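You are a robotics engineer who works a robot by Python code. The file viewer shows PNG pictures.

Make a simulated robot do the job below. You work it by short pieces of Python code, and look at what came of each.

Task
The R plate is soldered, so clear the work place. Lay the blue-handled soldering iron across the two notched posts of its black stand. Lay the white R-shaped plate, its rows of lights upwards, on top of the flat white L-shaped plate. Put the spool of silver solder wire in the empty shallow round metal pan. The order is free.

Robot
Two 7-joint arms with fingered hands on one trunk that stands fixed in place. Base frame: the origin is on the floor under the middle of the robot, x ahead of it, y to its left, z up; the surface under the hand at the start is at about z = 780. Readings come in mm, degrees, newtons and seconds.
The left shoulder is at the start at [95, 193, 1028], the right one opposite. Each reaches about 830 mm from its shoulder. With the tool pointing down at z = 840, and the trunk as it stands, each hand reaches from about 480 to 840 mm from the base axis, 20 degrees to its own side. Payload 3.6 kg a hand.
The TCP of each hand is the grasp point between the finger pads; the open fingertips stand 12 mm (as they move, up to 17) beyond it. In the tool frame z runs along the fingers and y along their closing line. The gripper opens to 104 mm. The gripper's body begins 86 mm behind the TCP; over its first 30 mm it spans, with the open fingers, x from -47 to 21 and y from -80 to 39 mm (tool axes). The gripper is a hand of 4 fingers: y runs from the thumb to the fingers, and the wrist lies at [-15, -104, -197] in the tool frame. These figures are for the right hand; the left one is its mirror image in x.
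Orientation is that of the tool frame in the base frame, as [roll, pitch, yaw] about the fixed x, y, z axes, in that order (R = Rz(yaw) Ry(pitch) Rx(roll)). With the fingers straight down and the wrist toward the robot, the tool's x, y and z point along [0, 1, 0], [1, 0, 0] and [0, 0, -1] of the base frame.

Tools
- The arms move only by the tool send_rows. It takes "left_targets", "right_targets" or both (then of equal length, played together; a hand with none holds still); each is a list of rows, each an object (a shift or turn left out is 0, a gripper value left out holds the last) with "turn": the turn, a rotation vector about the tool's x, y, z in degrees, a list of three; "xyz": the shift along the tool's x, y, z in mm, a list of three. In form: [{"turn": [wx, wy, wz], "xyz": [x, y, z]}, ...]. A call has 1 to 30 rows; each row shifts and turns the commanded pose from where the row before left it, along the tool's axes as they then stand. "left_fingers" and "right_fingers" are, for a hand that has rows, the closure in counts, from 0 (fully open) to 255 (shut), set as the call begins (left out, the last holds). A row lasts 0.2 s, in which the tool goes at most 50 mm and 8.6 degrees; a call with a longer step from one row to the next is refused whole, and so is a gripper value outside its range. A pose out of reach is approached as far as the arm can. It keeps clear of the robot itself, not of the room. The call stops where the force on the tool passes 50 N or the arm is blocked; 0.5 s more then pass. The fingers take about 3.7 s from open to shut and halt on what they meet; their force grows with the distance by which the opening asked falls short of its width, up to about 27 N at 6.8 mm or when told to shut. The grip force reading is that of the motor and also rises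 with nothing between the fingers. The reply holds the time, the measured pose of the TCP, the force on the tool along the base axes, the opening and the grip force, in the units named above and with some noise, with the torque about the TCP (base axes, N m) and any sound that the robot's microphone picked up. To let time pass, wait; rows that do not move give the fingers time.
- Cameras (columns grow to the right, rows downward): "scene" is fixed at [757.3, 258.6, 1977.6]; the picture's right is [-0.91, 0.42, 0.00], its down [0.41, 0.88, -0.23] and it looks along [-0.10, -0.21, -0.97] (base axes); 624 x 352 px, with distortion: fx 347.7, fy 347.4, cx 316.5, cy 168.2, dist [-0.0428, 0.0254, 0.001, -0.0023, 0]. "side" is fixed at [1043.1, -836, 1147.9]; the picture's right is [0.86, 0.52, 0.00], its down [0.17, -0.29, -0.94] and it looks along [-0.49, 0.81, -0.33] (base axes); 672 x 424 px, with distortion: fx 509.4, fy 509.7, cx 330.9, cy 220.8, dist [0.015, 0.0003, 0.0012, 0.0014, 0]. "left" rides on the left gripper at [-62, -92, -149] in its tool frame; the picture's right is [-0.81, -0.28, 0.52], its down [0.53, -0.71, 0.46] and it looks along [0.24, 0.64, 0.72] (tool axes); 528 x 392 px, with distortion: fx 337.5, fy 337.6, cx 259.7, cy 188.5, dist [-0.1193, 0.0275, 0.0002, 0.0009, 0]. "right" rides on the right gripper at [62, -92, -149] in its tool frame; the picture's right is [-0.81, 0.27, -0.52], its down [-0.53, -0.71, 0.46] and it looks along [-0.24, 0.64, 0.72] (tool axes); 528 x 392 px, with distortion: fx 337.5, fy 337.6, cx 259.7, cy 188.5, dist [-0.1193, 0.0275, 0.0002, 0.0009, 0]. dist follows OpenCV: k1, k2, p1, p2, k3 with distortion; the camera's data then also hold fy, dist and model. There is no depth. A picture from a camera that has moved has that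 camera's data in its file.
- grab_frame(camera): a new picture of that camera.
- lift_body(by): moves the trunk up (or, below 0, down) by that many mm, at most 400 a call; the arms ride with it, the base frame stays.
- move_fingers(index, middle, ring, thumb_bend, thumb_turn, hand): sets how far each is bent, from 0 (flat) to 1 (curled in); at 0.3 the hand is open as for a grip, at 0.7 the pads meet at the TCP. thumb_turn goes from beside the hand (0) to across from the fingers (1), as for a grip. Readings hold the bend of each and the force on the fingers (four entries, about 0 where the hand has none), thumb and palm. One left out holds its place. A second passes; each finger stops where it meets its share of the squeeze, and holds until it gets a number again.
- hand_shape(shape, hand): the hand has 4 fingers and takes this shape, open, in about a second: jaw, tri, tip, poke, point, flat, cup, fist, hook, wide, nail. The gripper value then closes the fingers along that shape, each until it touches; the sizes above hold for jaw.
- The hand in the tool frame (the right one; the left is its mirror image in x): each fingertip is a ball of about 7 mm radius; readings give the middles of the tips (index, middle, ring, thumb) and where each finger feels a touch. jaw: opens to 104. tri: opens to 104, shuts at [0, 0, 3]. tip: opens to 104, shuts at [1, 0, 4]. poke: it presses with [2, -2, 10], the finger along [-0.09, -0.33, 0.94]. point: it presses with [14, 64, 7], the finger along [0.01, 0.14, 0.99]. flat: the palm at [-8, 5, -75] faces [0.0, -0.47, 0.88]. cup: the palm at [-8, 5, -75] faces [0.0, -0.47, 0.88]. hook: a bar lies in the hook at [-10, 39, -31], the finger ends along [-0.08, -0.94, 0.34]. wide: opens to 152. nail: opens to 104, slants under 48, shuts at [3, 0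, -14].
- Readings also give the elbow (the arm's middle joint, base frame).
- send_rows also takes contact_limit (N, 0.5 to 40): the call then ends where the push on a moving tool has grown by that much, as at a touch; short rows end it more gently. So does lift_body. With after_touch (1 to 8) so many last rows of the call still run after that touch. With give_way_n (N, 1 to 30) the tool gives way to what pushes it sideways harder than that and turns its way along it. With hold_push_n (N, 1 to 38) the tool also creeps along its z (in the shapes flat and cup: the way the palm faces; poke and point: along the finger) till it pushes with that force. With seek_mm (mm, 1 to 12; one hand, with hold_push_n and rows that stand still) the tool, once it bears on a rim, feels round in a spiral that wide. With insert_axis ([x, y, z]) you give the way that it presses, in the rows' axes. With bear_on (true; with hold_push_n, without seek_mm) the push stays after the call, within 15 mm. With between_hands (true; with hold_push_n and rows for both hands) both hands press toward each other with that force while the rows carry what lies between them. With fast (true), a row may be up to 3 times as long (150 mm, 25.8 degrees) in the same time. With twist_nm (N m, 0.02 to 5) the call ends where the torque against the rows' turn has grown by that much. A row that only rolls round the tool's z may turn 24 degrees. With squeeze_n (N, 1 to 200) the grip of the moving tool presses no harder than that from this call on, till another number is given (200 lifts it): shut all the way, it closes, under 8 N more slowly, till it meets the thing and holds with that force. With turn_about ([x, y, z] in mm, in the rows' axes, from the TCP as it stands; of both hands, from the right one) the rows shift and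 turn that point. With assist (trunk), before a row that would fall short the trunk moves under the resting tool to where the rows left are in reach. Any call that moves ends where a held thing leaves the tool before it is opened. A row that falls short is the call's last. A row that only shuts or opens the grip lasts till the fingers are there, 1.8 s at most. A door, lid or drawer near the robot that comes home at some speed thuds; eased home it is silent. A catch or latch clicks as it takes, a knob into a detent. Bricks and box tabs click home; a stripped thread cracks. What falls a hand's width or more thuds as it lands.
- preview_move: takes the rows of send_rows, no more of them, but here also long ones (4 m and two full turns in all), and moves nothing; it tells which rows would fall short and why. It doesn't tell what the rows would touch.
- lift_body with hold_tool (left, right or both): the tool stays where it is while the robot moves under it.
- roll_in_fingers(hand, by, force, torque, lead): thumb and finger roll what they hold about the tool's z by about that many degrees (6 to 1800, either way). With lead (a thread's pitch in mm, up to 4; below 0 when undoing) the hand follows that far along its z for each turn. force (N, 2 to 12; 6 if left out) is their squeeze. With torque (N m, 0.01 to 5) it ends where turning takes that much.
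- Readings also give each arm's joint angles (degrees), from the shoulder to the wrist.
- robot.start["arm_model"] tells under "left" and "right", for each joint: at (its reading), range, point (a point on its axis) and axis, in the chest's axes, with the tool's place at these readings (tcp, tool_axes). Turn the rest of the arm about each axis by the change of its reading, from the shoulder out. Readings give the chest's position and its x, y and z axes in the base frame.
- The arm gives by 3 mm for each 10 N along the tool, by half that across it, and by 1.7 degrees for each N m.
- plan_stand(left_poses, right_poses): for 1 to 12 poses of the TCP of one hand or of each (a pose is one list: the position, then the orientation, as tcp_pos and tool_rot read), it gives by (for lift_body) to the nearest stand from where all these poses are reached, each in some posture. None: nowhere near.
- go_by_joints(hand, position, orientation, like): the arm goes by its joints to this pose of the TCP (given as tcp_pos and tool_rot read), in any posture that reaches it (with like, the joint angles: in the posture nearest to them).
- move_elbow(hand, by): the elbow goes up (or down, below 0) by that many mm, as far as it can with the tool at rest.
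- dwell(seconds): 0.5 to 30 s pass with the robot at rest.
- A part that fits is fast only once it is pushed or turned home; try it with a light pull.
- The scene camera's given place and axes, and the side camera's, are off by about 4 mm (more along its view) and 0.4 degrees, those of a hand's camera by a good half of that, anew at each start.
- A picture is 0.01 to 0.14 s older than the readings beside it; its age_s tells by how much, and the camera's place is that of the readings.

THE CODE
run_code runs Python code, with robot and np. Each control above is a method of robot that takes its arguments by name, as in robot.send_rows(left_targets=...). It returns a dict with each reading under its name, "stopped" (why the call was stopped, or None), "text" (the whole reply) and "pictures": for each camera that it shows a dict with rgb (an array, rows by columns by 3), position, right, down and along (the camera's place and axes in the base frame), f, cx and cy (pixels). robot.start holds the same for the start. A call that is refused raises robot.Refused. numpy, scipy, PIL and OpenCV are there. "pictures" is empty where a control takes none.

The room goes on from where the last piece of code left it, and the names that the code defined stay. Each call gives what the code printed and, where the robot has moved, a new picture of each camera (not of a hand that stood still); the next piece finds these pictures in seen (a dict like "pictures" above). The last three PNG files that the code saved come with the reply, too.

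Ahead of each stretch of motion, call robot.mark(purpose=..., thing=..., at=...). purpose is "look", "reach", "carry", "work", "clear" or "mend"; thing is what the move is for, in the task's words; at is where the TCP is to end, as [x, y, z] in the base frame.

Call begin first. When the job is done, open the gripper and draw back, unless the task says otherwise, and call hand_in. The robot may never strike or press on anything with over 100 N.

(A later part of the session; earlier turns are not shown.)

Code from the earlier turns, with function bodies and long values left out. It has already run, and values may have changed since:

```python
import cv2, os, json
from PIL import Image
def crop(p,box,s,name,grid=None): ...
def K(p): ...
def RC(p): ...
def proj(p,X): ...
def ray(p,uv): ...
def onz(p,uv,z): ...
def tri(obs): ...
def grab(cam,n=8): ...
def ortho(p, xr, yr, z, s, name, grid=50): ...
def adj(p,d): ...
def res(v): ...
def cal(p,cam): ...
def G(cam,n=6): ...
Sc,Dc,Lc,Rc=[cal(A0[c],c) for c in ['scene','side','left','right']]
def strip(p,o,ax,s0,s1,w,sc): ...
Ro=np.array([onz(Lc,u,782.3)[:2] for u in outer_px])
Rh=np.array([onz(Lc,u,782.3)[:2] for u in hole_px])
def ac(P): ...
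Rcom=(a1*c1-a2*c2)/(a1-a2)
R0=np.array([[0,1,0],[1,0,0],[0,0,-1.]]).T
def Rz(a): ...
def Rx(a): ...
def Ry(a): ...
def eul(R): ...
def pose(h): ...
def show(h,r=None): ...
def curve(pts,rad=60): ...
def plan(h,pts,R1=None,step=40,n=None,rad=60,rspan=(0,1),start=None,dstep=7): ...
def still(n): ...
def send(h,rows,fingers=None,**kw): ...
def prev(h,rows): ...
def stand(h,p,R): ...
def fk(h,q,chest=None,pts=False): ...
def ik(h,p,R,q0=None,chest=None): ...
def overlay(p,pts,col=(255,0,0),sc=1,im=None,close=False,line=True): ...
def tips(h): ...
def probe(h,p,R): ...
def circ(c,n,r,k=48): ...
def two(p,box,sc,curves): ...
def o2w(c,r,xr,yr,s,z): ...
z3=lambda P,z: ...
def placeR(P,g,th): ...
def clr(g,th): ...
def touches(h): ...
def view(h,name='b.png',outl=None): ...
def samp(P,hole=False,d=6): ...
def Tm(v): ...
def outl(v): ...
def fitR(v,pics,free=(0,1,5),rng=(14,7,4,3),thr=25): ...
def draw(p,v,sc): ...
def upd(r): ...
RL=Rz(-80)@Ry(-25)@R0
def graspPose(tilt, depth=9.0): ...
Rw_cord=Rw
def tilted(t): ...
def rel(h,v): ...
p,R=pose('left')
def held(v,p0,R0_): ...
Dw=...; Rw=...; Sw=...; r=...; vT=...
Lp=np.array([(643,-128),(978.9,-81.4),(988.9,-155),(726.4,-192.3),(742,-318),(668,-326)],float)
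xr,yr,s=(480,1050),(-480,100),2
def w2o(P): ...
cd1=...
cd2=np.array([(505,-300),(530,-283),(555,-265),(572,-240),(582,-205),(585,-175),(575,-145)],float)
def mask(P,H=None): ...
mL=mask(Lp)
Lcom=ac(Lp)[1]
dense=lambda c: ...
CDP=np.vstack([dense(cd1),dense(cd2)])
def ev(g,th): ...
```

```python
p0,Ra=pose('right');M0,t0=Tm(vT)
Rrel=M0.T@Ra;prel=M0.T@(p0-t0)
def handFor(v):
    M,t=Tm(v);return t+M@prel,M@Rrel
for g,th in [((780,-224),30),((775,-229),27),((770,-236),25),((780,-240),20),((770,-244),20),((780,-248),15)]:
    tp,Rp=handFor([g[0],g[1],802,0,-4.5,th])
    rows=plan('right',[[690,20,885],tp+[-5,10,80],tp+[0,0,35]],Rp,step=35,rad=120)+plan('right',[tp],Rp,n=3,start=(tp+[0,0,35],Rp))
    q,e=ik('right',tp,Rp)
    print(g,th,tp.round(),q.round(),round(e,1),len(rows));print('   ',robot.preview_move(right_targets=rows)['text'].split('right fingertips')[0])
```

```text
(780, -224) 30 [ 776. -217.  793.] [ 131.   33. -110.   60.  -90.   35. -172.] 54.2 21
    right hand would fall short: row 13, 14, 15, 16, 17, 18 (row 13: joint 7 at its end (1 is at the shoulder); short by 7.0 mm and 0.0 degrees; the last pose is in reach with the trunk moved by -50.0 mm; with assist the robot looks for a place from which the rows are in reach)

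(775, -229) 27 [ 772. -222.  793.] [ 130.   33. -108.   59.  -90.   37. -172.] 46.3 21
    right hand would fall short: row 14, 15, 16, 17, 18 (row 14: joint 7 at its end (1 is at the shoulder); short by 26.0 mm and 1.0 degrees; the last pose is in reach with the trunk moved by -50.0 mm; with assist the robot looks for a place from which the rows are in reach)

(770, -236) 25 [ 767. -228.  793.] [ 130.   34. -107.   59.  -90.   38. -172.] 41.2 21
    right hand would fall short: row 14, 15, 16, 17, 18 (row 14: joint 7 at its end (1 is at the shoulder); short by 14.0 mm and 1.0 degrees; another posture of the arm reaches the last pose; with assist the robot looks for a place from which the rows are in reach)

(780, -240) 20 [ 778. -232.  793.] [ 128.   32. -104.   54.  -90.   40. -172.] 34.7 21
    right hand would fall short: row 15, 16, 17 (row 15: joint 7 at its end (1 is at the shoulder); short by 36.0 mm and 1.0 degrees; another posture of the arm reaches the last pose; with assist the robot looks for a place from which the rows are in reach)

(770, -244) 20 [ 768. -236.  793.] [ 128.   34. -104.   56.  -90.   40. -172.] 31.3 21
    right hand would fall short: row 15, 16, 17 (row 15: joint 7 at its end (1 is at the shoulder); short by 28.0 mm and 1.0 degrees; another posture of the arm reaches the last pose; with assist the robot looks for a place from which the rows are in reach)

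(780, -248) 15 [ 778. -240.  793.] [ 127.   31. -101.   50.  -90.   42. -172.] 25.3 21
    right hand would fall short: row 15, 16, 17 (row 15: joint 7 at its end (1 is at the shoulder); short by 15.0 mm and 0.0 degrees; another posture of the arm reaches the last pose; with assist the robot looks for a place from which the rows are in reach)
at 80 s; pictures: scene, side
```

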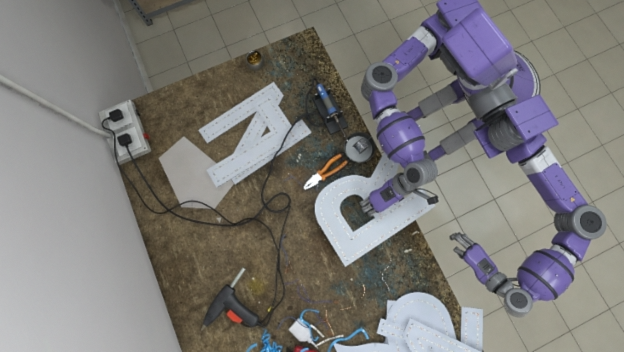

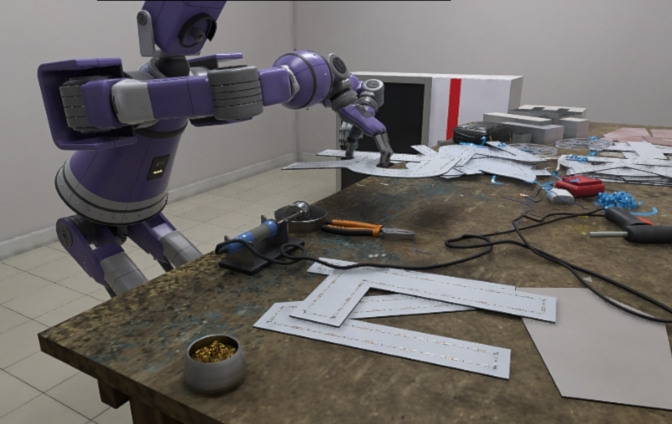

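```python
def lowPose(g,th,tilt,zb,roll=-0.7):
    v=np.array([g[0],g[1],0,roll,-tilt,th],float); v[2]=zb+2.3-outl(v)[0][-1][2]; return v
for g1,t1,g2,t2 in [((788,-288),-4,(792,-203),-2),((785,-295),-7,(792,-203),-4),((782,-300),-10,(790,-203),-5),((778,-305),-12,(788,-203),-7),((775,-295),-6,(782,-203),-2)]:
    va,vb=lowPose(g1,t1,6,790),lowPose(g2,t2,6,790)
    (ta,Ra_),(tb,Rb_)=handFor(va),handFor(vb)
    rows=plan('right',[[690,0,885],ta+[-8,8,75],ta+[0,0,18]],Ra_,step=40,rad=120)+plan('right',[ta],Ra_,n=2,start=(ta+[0,0,18],Ra_))+plan('right',[tb],Rb_,n=4,start=(ta,Ra_))
    qa,ea=ik('right',ta,Ra_);qb,eb=ik('right',tb,Rb_)
    print(g1,t1,outl(va)[0][-1].round(),qa.round(),round(ea,1),'|',g2,t2,outl(vb)[0][-1].round(),qb.round(),round(eb,1));print('   ',robot.preview_move(right_targets=rows)['text'].split('right fingertips')[0])
```

```text
(788, -288) -4 [ 640. -183.  792.] [ 123.   23.  -88.   29.  -97.   49. -171.] 1.0 | (792, -203) -2 [ 640. -103.  792.] [ 125.   26.  -96.   53. -113.   47. -140.] 22.1
    every row is in reach

(785, -295) -7 [ 643. -183.  792.] [ 126.   34.  -99.   53. -110.   45. -143.] 22.9 | (792, -203) -4 [644. -98. 792.] [ 125.   25.  -96.   52. -113.   49. -140.] 19.2
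    every row is in reach

(782, -300) -10 [ 646. -180.  792.] [ 125.   35.  -96.   54. -114.   48. -139.] 22.3 | (790, -203) -5 [644. -96. 792.] [ 126.   23.  -99.   47. -108.   48. -143.] 11.6
    every row is in reach

(778, -305) -12 [ 646. -181.  792.] [ 125.   35.  -97.   53. -113.   49. -139.] 17.8 | (788, -203) -7 [646. -91. 792.] [ 125.   24.  -97.   50. -113.   50. -138.] 13.4
    every row is in reach

(775, -295) -6 [ 631. -185.  792.] [ 126.   35.  -99.   55. -109.   46. -144.] 18.5 | (782, -203) -2 [ 630. -103.  792.] [ 125.   28.  -96.   56. -114.   48. -139.] 19.2
    every row is in reach
at 80 s; pictures: scene, side
```

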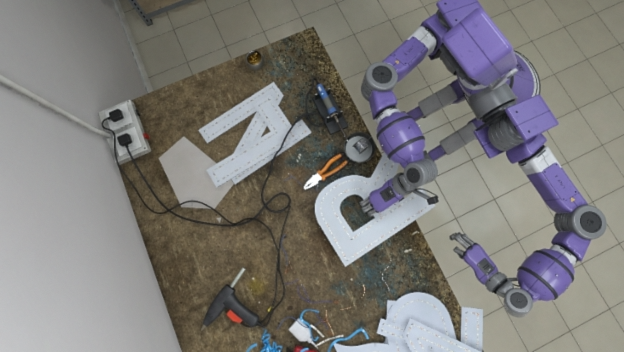

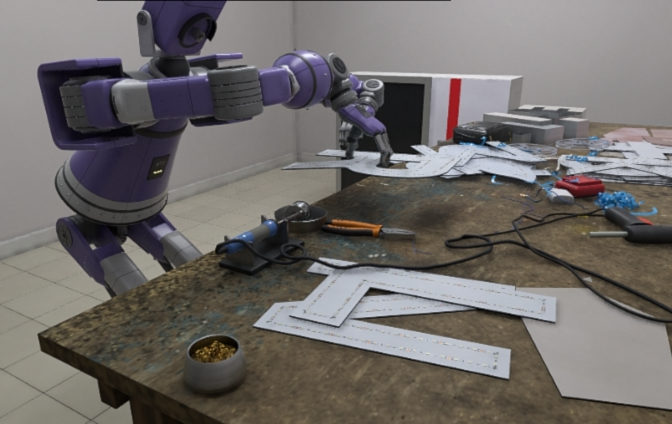

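```python
cup,e=tri([(Dc,(213,347)),(Sc,(254.3,57.3))]);print(cup,e)
dist=np.linalg.norm(cup-Dc['position']);print(np.arccos(ray(Dc,(183.5,372))@ray(Dc,(245.5,368)))*dist/2)
for g,th in [((785,-297),-6),((788,-292),-4),((786,-297),-7)]:
    P=placeR(Ro,np.array(g,float),th).astype(np.float32)
    print(g,th,-cv2.pointPolygonTest(P,tuple(map(float,cup[:2])),True),ev(np.array(g,float),th))
for g,th in [((792,-203),-2),((792,-210),-2),((790,-195),-2)]: print(g,th,ev(np.array(g,float),th))
```

```text
[ 667.  -474.3  815.4] [array([-0.5, -0.2]), array([-0.1,  0.1])]
34.29605258942261
(785, -297) -6 41.497327188690406 (-77.65563155311634, 5.790109693356078, np.float64(0.17053423025616515), array([ 822.00436571, -300.62968765]), np.float64(596.2279301936509))
(788, -292) -4 37.830602792729266 (-71.03707415234551, 5.519581511024352, np.float64(0.1756846407909661), array([ 825.10849792, -294.33604281]), np.float64(599.040799545867))
(786, -297) -7 44.287531815249174 (-78.75732044366228, 4.558642904004121, np.float64(0.17216067568820756), array([ 822.93538298, -301.27495006]), np.float64(596.8879959398114))
(792, -203) -2 (41.802429781134705, -39.20232391630718, np.float64(0.791914854154926), array([ 829.16741915, -204.03955185]), np.float64(594.4858302124982))
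(792, -210) -2 (39.14716708094721, -38.56051180966596, np.float64(0.7995120663703873), array([ 829.16741915, -211.03955185]), np.float64(594.7442489888994))
(790, -195) -2 (45.82881045627202, -38.90674792363159, np.float64(0.762324960943909), array([ 827.16741915, -196.03955185]), np.float64(592.2953221844726))
at 80 s; pictures: none, as the robot has not moved
```

```python
g1,t1=(780,-308),-13
P=placeR(Ro,np.array(g1,float),t1).astype(np.float32);cl=-cv2.pointPolygonTest(P,tuple(map(float,cup[:2])),True)-34.3;print(cl,ev(np.array(g1,float),t1)[1])
va=lowPose(g1,t1,6,790);ta,Ra_=handFor(va)
rows=plan('right',[[690,0,885],ta+[-8,12,70],ta+[0,2,18]],Ra_,step=38,rad=120,rspan=(.15,.92))
t=robot.preview_move(right_targets=rows)['text'];print(t)
if t.startswith('every') and cl>14:
    robot.mark(purpose='carry',thing='white R-shaped plate',at=[792,-197,795])
    p0,Ra=pose('right')
    r=send('right',rows)
    Rw=G('right');Sw=G('scene');Dw=G('side')
    vh=held(vT,p0,Ra);print(vh.round(1))
    vT=fitR(vh,[Rw,Sw,Dw],free=range(6),rng=(7,4,3));rel('right',vT);print(outl(vT)[0][-6:].round(1))
    Image.fromarray(draw(Dw,vT,3)[130*3:424*3,170*3:640*3]).save('a.png');Image.fromarray(draw(Rw,vT,2)).save('b.png');ortho(Sw,(450,1050),(-550,100),805,1.6,'c.png');
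```

```text
20.529386879049895 4.289519628519794
every row is in reach
right fingertips at the last pose, as now bent (base frame): [[823.0, -299.0, 814.0], [815.0, -315.0, 815.0], [817.0, -333.0, 818.0], [743.0, -292.0, 813.0]]
t 84.2 stopped None
   tcp_pos [781.4, -300.0, 816.0]
   tool_rot [178.7, 0.1, 79.8]
   ft_force [-0.1, 0.1, -3.0]
   ft_torque [0.03, 0.02, 0.01]
   opening 61.3
   grip_force 18.3
   bend [0.46, 0.5, 0.46, 0.45, 0.99]
   finger forces [15.5, 1.2, 2.4, 0.0, 19.0, 0.1]
   fingertips [[6.9, 38.9, 4.2], [-11.5, 34.3, 2.8], [-27.9, 38.8, 0.1], [-0.1, -41.4, 3.1]]
   joint angles [122.6, 28.1, -83.5, 38.1, -111.1, 54.7, -155.1]
   elbow [382.1, -313.9, 1012.5]
   | right_touch: [[7.0, 39.8, -9.8], [-12.3, 40.2, -9.6], [-27.6, 40.5, -10.5], [0.0, -36.7, -3.6]]
   | right joints allow a turn about the tool's z of: [30.0, -10.0]
   | chest position: [78.5, -1.1, 1041.2]
[ 779.1 -307.8  824.7   -0.6   -5.9  -12.9]
fit [ 779.13 -304.95  825.54   -0.99   -6.09  -13.51] [102, 203, 194] 0.23
tips in plate frame [[38.0, 14.8, -16.7], [34.6, -3.9, -15.4], [40.2, -20.0, -13.4], [-41.4, 3.0, -9.2]]
touch in plate frame [[40.0, 14.7, -2.9], [41.5, -4.6, -3.5], [42.8, -19.8, -3.0], [-36.2, 3.3, -2.9]] [[821.6, -300.1, 826.7], [818.6, -319.2, 826.5], [816.1, -334.3, 827.5], [745.2, -293.5, 818.8]]
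tcp in plate [ 0.   5.5 -9.5] [1.2 4.7 3.4]
[[ 615.2 -430.   814.4]
 [ 624.4 -364.8  812.6]
 [ 740.5 -301.7  821.5]
 [ 748.  -267.2  820.9]
 [ 639.8 -250.2  809.4]
 [ 650.6 -177.1  807.4]]
at 84 s; pictures: scene, right, side, a.png, b.png, c.png
```

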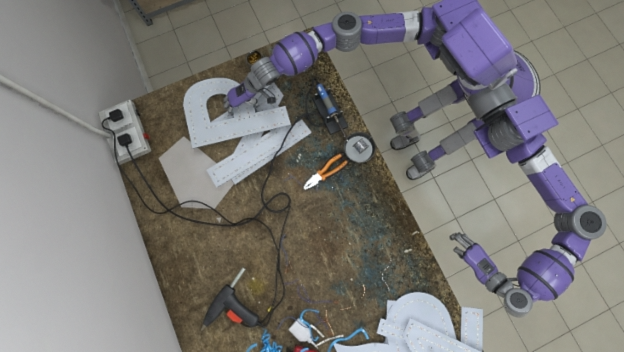

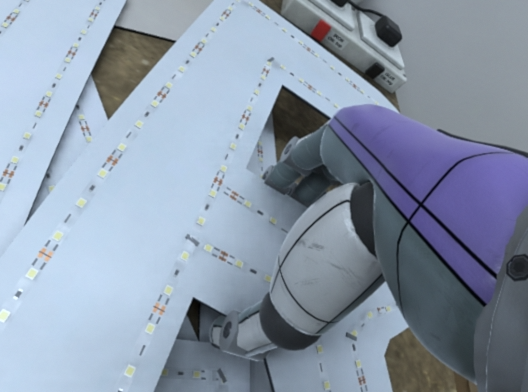

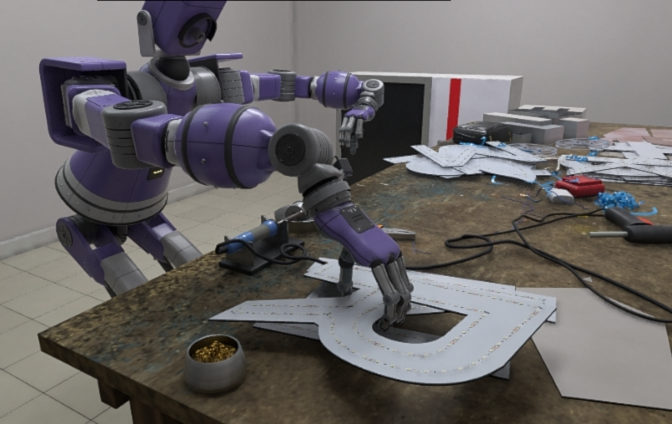

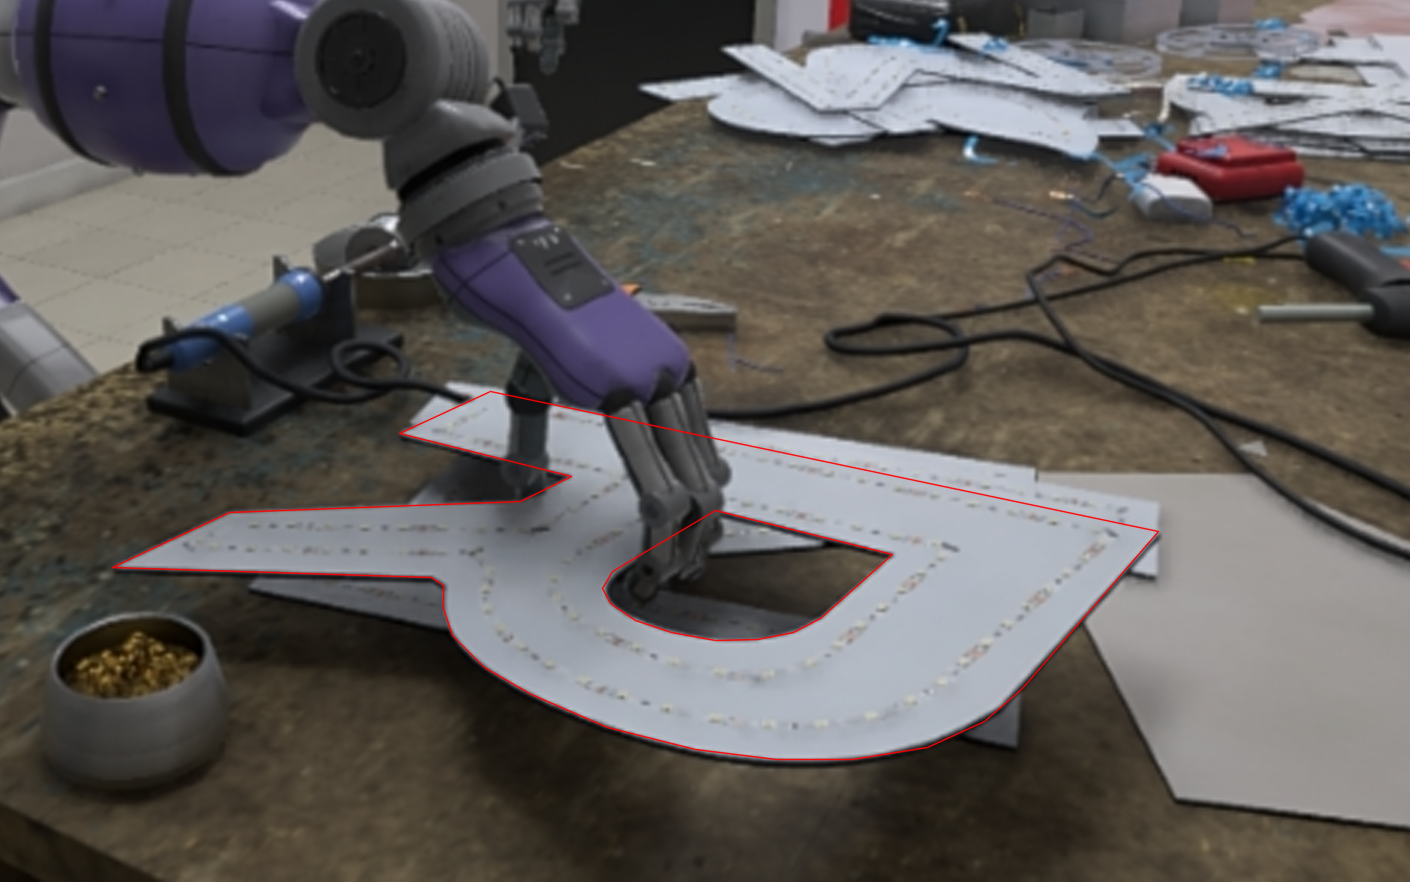

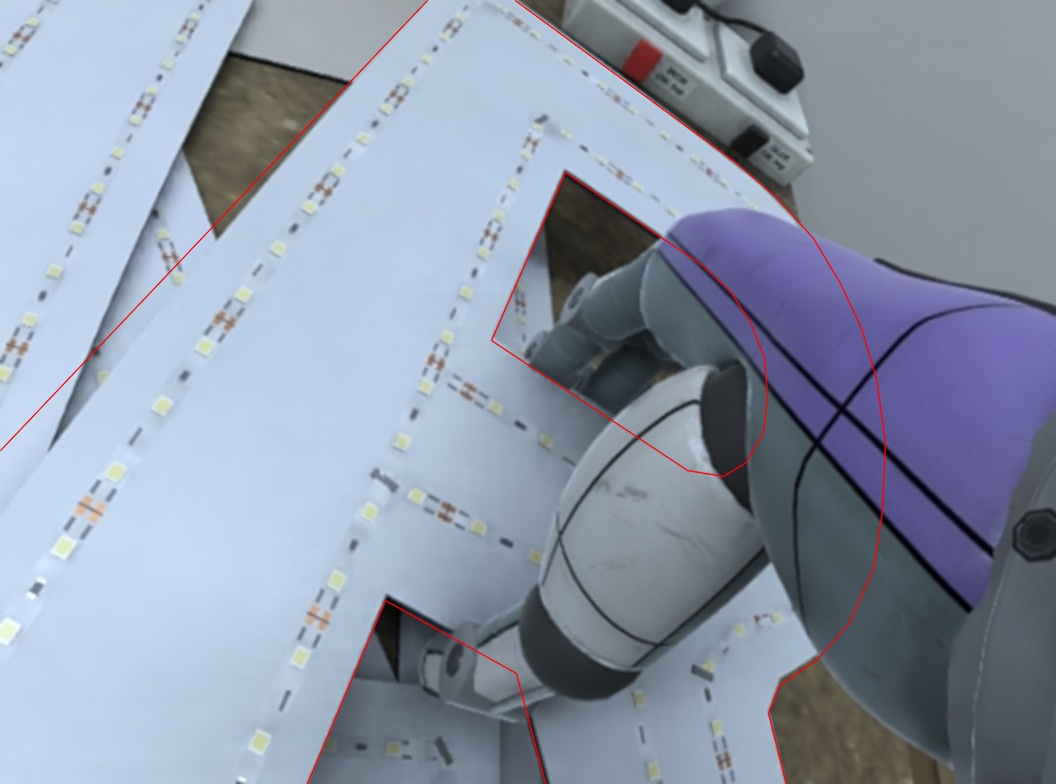

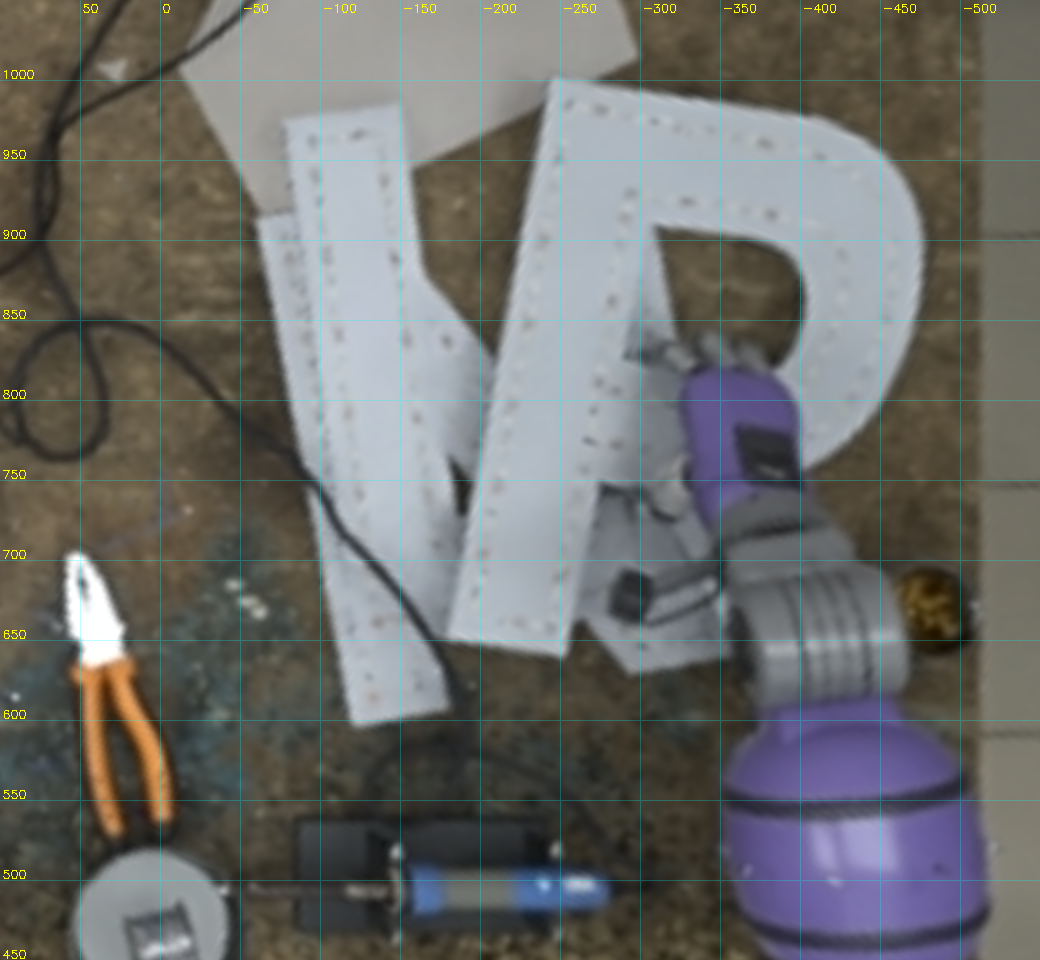

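```python
p0,Ra=pose('right');M0,t0=Tm(vT);Rrel=M0.T@Ra;prel=M0.T@(p0-t0)
va=lowPose((783,-310),-13,6.2,789.2,-0.8);vm=lowPose((787,-262),-8.5,6.2,789.2,-0.6)
(ta,Ra_),(tm,Rm)=handFor(va),handFor(vm)
rows=plan('right',[ta+[0,0,9],ta],Ra_,n=3,rad=5)+plan('right',[tm],Rm,n=5,start=(ta,Ra_))
r=send('right',rows,contact_limit=4)
def check():
    global Rw,Sw,Dw,vT
    Rw=G('right');Sw=G('scene');Dw=G('side')
    vh=held(vT,p0,Ra);print(vh.round(1))
    vT=fitR(vh,[Rw,Sw,Dw],free=range(6),rng=(7,4,3));rel('right',vT);print(outl(vT)[0][-6:].round(1));print(tips('right').round(1))
    crop(Dw,(190,180,580,400),4,'a.png');ortho(Sw,(450,1050),(-550,100),798,1.6,'c.png')
check()
```

```text
t 87.4 stopped None
   tcp_pos [789.8, -253.4, 801.4]
   tool_rot [178.7, -0.3, 84.7]
   ft_force [-0.3, -0.3, -2.0]
   ft_torque [-0.02, 0.05, 0.02]
   opening 61.3
   grip_force 18.2
   bend [0.46, 0.5, 0.46, 0.45, 1.0]
   finger forces [15.5, 1.1, 2.5, 0.0, 19.2, 0.0]
   fingertips [[6.4, 39.2, 3.5], [-11.5, 34.3, 2.8], [-27.2, 39.3, 0.1], [-0.1, -41.4, 3.1]]
   joint angles [121.1, 23.0, -82.9, 34.5, -109.5, 52.3, -158.9]
   elbow [391.3, -285.8, 1003.5]
   | right_touch: [[7.5, 40.4, -9.8], [-11.8, 39.8, -10.6], [-27.2, 40.2, -10.7], [0.2, -37.2, -2.8]]
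   | right joints allow a turn about the tool's z of: [30.0, 0.0]
   | chest position: [78.6, -1.1, 1041.2]
[ 788.  -258.6  810.9   -0.6   -6.1   -8.6]
fit [ 788.18 -261.86  809.4    -1.73   -6.24   -8.24] [99, 203, 194] 0.22
tips in plate frame [[37.9, 17.5, -14.3], [34.0, -0.7, -13.9], [40.0, -16.2, -12.3], [-41.9, 6.6, -7.3]]
touch in plate frame [[40.2, 18.1, -1.1], [40.6, -1.2, -1.0], [41.8, -16.5, -1.6], [-37.3, 6.9, -1.8]] [[830.5, -249.7, 812.2], [828.1, -268.9, 812.8], [827.1, -284.2, 812.9], [752.7, -249.8, 803.4]]
tcp in plate [-0.5  8.8 -7.7] [2.4 4.8 3.1]
[[ 636.2 -401.4  800. ]
 [ 639.5 -335.6  797.3]
 [ 749.4 -262.2  805.4]
 [ 753.8 -227.1  804.2]
 [ 644.4 -220.2  792.6]
 [ 648.6 -146.5  789.6]]
[[ 829.5 -250.6  798.8]
 [ 822.9 -268.   799.3]
 [ 826.4 -284.1  802. ]
 [ 748.7 -249.7  797.4]]
at 87 s; pictures: scene, right, side, a.png, c.png
```

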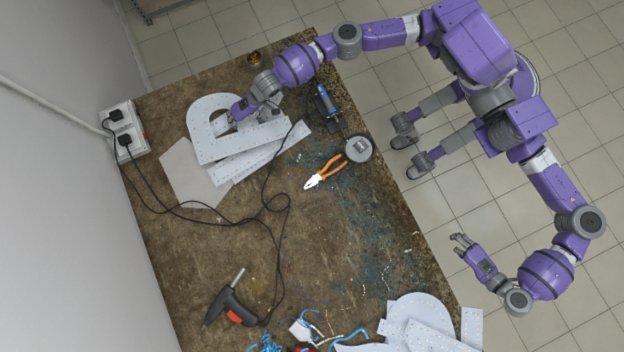

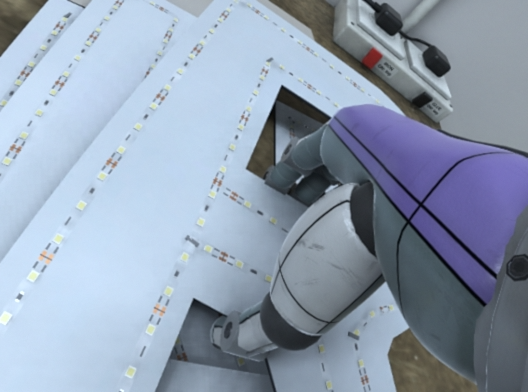

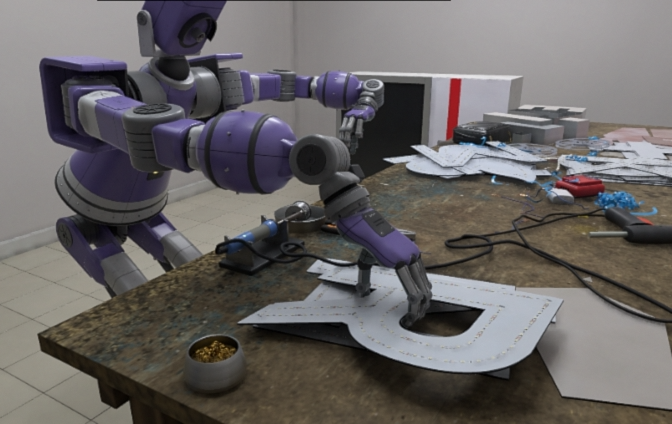

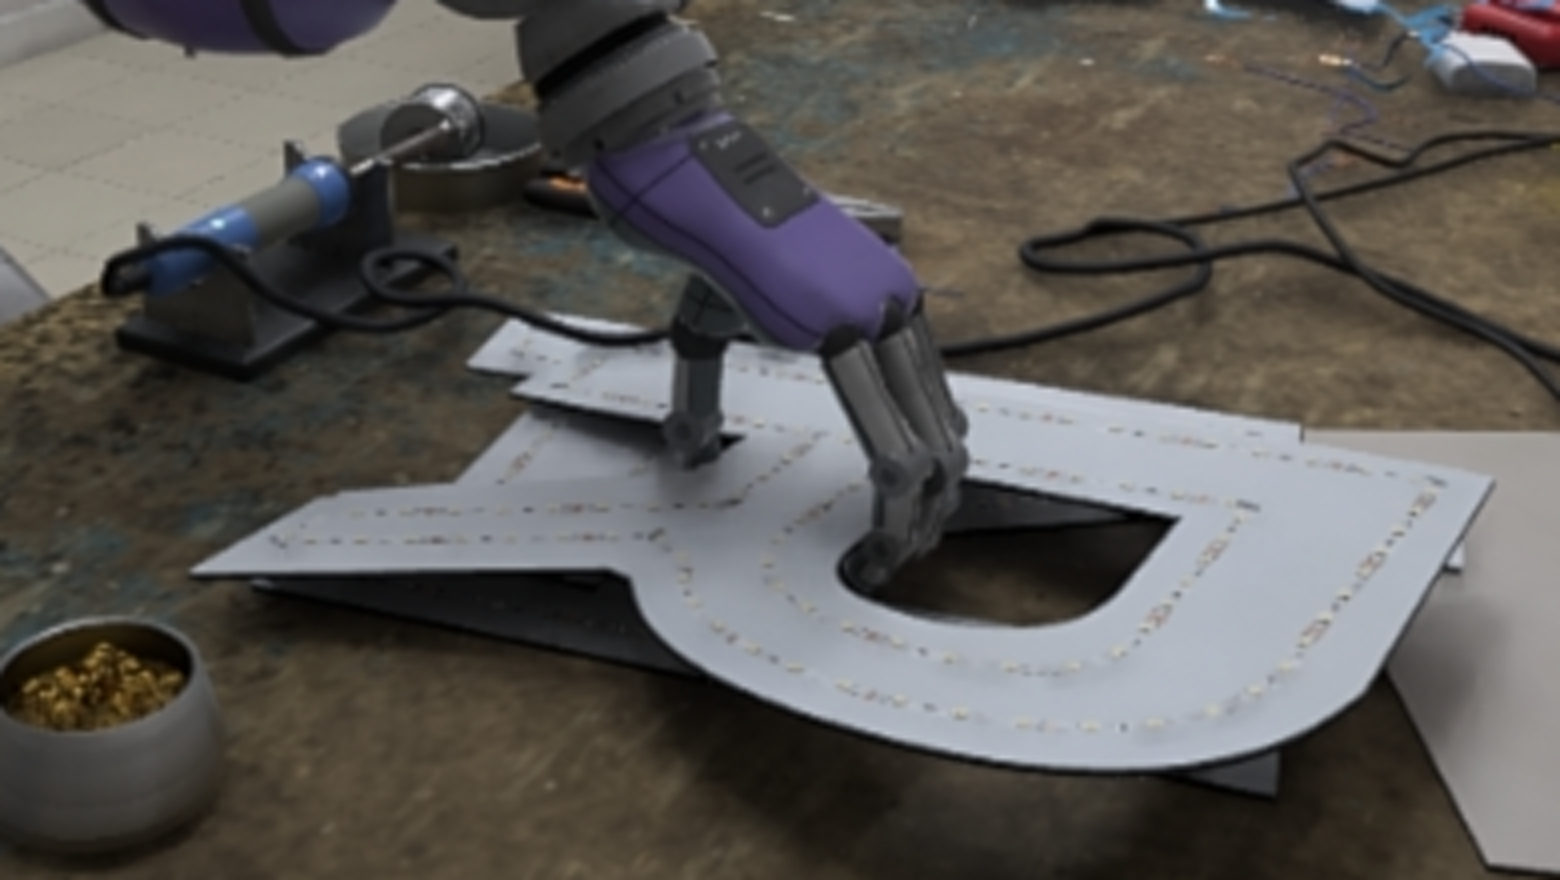

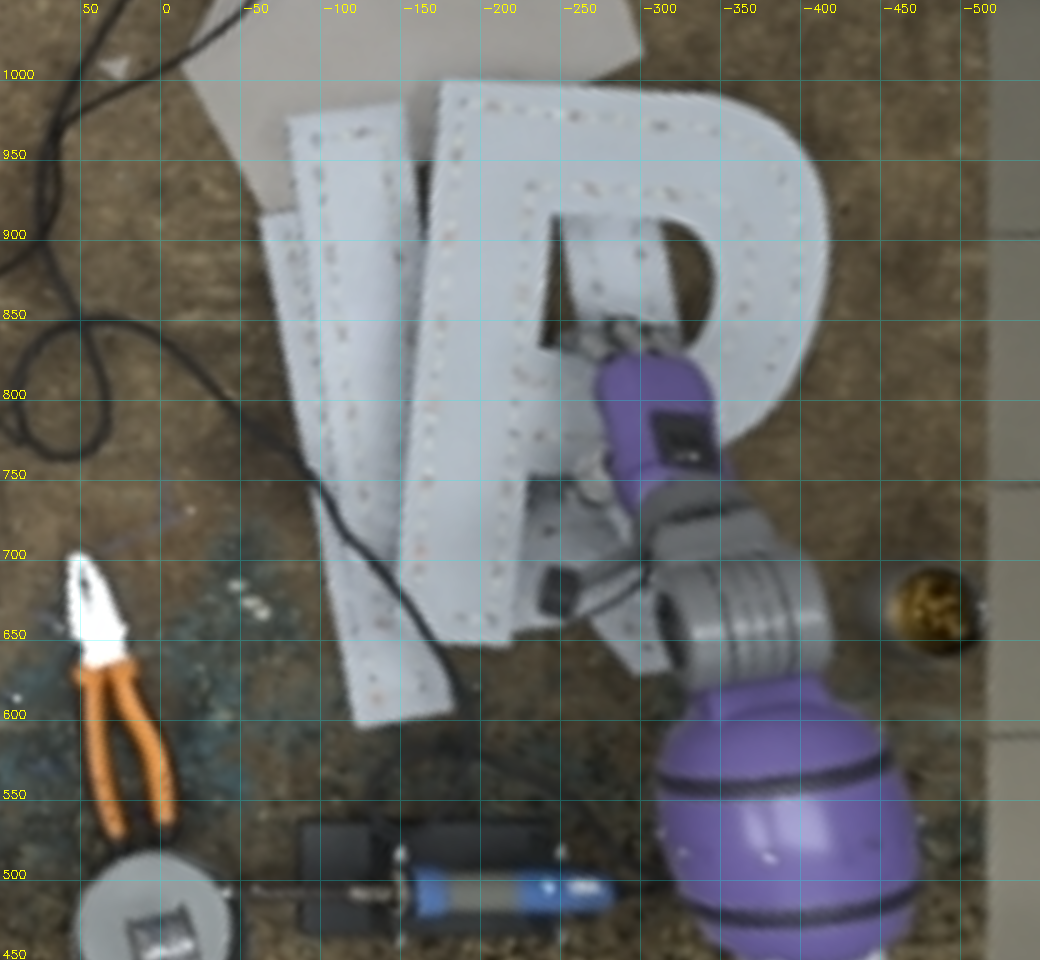

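```python
p0,Ra=pose('right');M0,t0=Tm(vT);Rrel=M0.T@Ra;prel=M0.T@(p0-t0)
vb=lowPose((792,-207),-2.5,6.0,788.8,-0.5);tb,Rb_=handFor(vb);print(tb,eul(Rb_))
rows=plan('right',[tb],Rb_,n=7)
t=robot.preview_move(right_targets=rows)['text'];print(t)
if t.startswith('every'):
    r=send('right',rows,contact_limit=4);check()
```

```text
[ 792.72284658 -198.24382037  800.39989122] [178.87974269  -1.53660515  90.5666846 ]
every row is in reach
right fingertips at the last pose, as now bent (base frame): [[833.0, -193.0, 797.0], [828.0, -211.0, 798.0], [833.0, -227.0, 800.0], [753.0, -200.0, 796.0]]
t 90.2 stopped None
   tcp_pos [792.4, -199.7, 800.2]
   tool_rot [178.8, -1.3, 90.4]
   ft_force [0.4, -0.3, -1.7]
   ft_torque [-0.02, 0.09, 0.06]
   opening 61.6
   grip_force 17.6
   bend [0.46, 0.5, 0.47, 0.45, 0.99]
   finger forces [15.8, 0.7, 2.0, 0.1, 18.8, 0.0]
   fingertips [[6.4, 39.2, 3.5], [-11.0, 33.0, 3.3], [-27.5, 38.6, -0.4], [0.2, -40.1, 3.2]]
   joint angles [120.9, 18.4, -82.0, 32.9, -107.6, 51.9, -162.4]
   elbow [402.4, -266.6, 1003.9]
   | right_touch: [[6.6, 40.1, -10.4], [-10.8, 39.4, -11.3], [-27.9, 40.1, -12.0], [1.1, -36.6, -4.3]]
   | right joints allow a turn about the tool's z of: [30.0, 0.0]
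   | chest position: [78.6, -1.3, 1041.2]
[ 791.6 -208.4  808.    -0.7   -6.1   -2.6]
fit [ 791.42 -207.29  808.37   -1.84   -6.12   -3.19] [101, 198, 217] 0.39
tips in plate frame [[38.0, 17.0, -14.3], [32.9, -0.7, -14.7], [39.7, -17.0, -12.4], [-40.5, 5.7, -7.8]]
touch in plate frame [[40.1, 16.5, -0.5], [40.5, -0.9, -0.7], [42.3, -18.0, -1.1], [-36.4, 6.4, -0.5]] [[832.2, -193.1, 811.6], [831.6, -210.5, 812.1], [832.4, -227.6, 812.4], [755.7, -198.9, 803.8]]
tcp in plate [-0.3  7.9 -7.9] [3.5 4.8 3.7]
[[ 652.3 -359.6  799.6]
 [ 649.7 -293.8  796.8]
 [ 752.8 -211.   804.4]
 [ 754.1 -175.7  803.2]
 [ 644.5 -178.4  791.8]
 [ 642.2 -104.6  788.7]]
[[ 831.6 -193.   797.7]
 [ 825.5 -210.4  797.3]
 [ 831.2 -227.   800.8]
 [ 752.4 -199.7  796.2]]
at 90 s; pictures: scene, right, side, a.png, c.png
```

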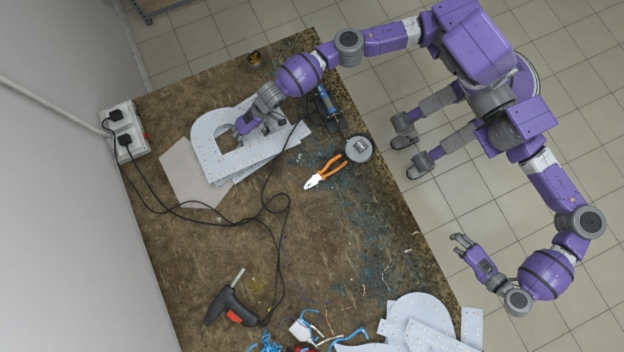

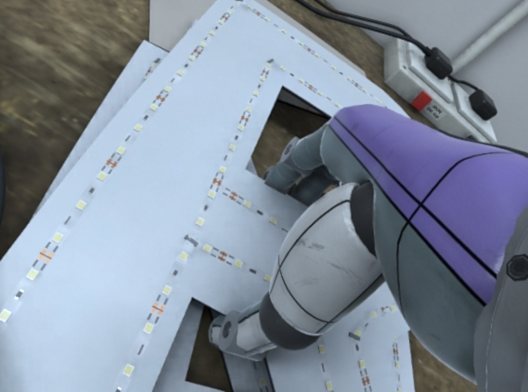

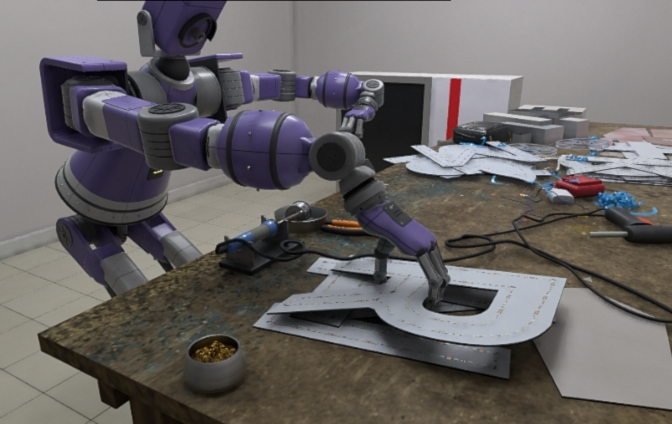

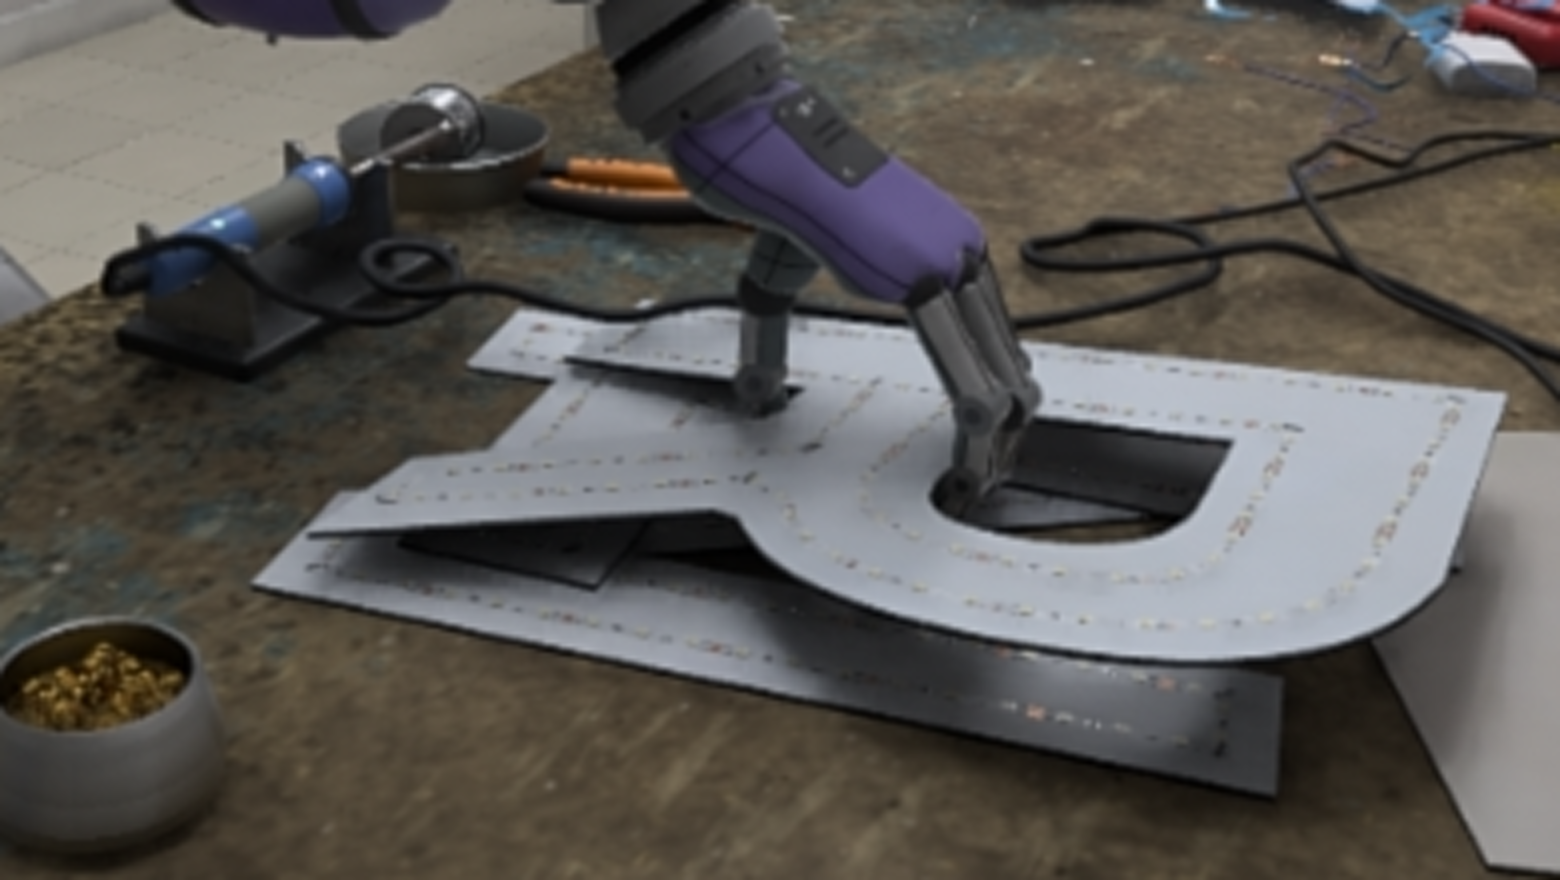

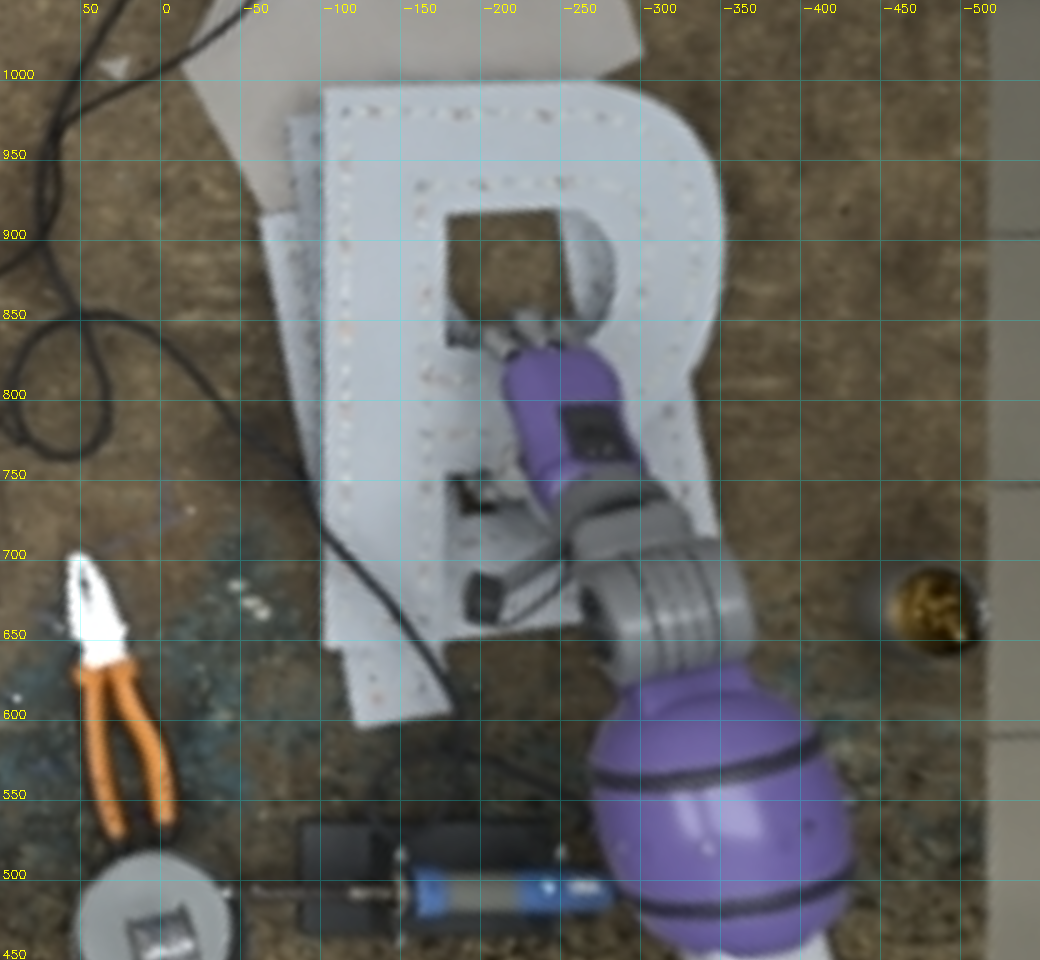

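```python
p0,Ra=pose('right')
Q=Rx(1.2)@Ry(1.8);c=np.array([644,-128,788.])
r=send('right',plan('right',[c+Q@(p0-c)],Q@Ra,n=5),contact_limit=4);check()
```

```text
t 91.7 stopped None
   tcp_pos [793.3, -200.1, 794.0]
   tool_rot [-179.8, -2.5, 90.5]
   ft_force [-0.2, -0.7, 1.6]
   ft_torque [0.01, 0.02, -0.05]
   opening 61.6
   grip_force 17.7
   bend [0.46, 0.51, 0.47, 0.45, 0.99]
   finger forces [16.4, 3.3, 2.3, 0.0, 19.8, 0.0]
   fingertips [[6.4, 39.2, 3.5], [-12.1, 32.7, 1.9], [-27.5, 38.6, -0.4], [-0.3, -40.6, 3.2]]
   joint angles [120.7, 15.1, -80.1, 25.6, -104.6, 52.1, -167.9]
   elbow [400.4, -243.1, 1005.3]
   | right_touch: [[6.9, 40.1, -8.1], [-13.8, 32.3, 8.2], [-28.2, 40.8, -12.0], [-0.5, -38.2, -2.6]]
   | right joints allow a turn about the tool's z of: [20.0, 0.0]
   | chest position: [78.3, -1.1, 1041.2]
[ 792.5 -207.9  802.    -0.7   -4.6   -3.2]
fit [ 792.54 -207.15  803.64   -1.19   -4.71   -3.29] [102, 188, 212] 0.4
tips in plate frame [[37.8, 16.5, -15.8], [32.7, -2.4, -15.0], [39.7, -17.5, -14.2], [-41.1, 4.4, -9.3]]
touch in plate frame [[39.7, 16.4, -4.3], [31.8, -3.7, -21.3], [42.9, -18.8, -3.0], [-38.2, 4.0, -3.7]] [[833.4, -193.2, 802.3], [825.7, -213.2, 785.1], [834.4, -228.4, 804.6], [755.1, -201.1, 796.7]]
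tcp in plate [-0.4  7.3 -9.5] [4.  4.8 3.9]
[[ 653.1 -359.3  796.2]
 [ 650.5 -293.4  794.3]
 [ 753.8 -210.8  800.6]
 [ 755.2 -175.5  799.8]
 [ 645.3 -178.   791. ]
 [ 643.  -104.1  788.9]]
[[ 832.4 -193.2  790.6]
 [ 826.1 -211.8  791.5]
 [ 832.1 -227.2  793.1]
 [ 752.7 -200.6  790.9]]
at 92 s; pictures: scene, right, side, a.png, c.png
```

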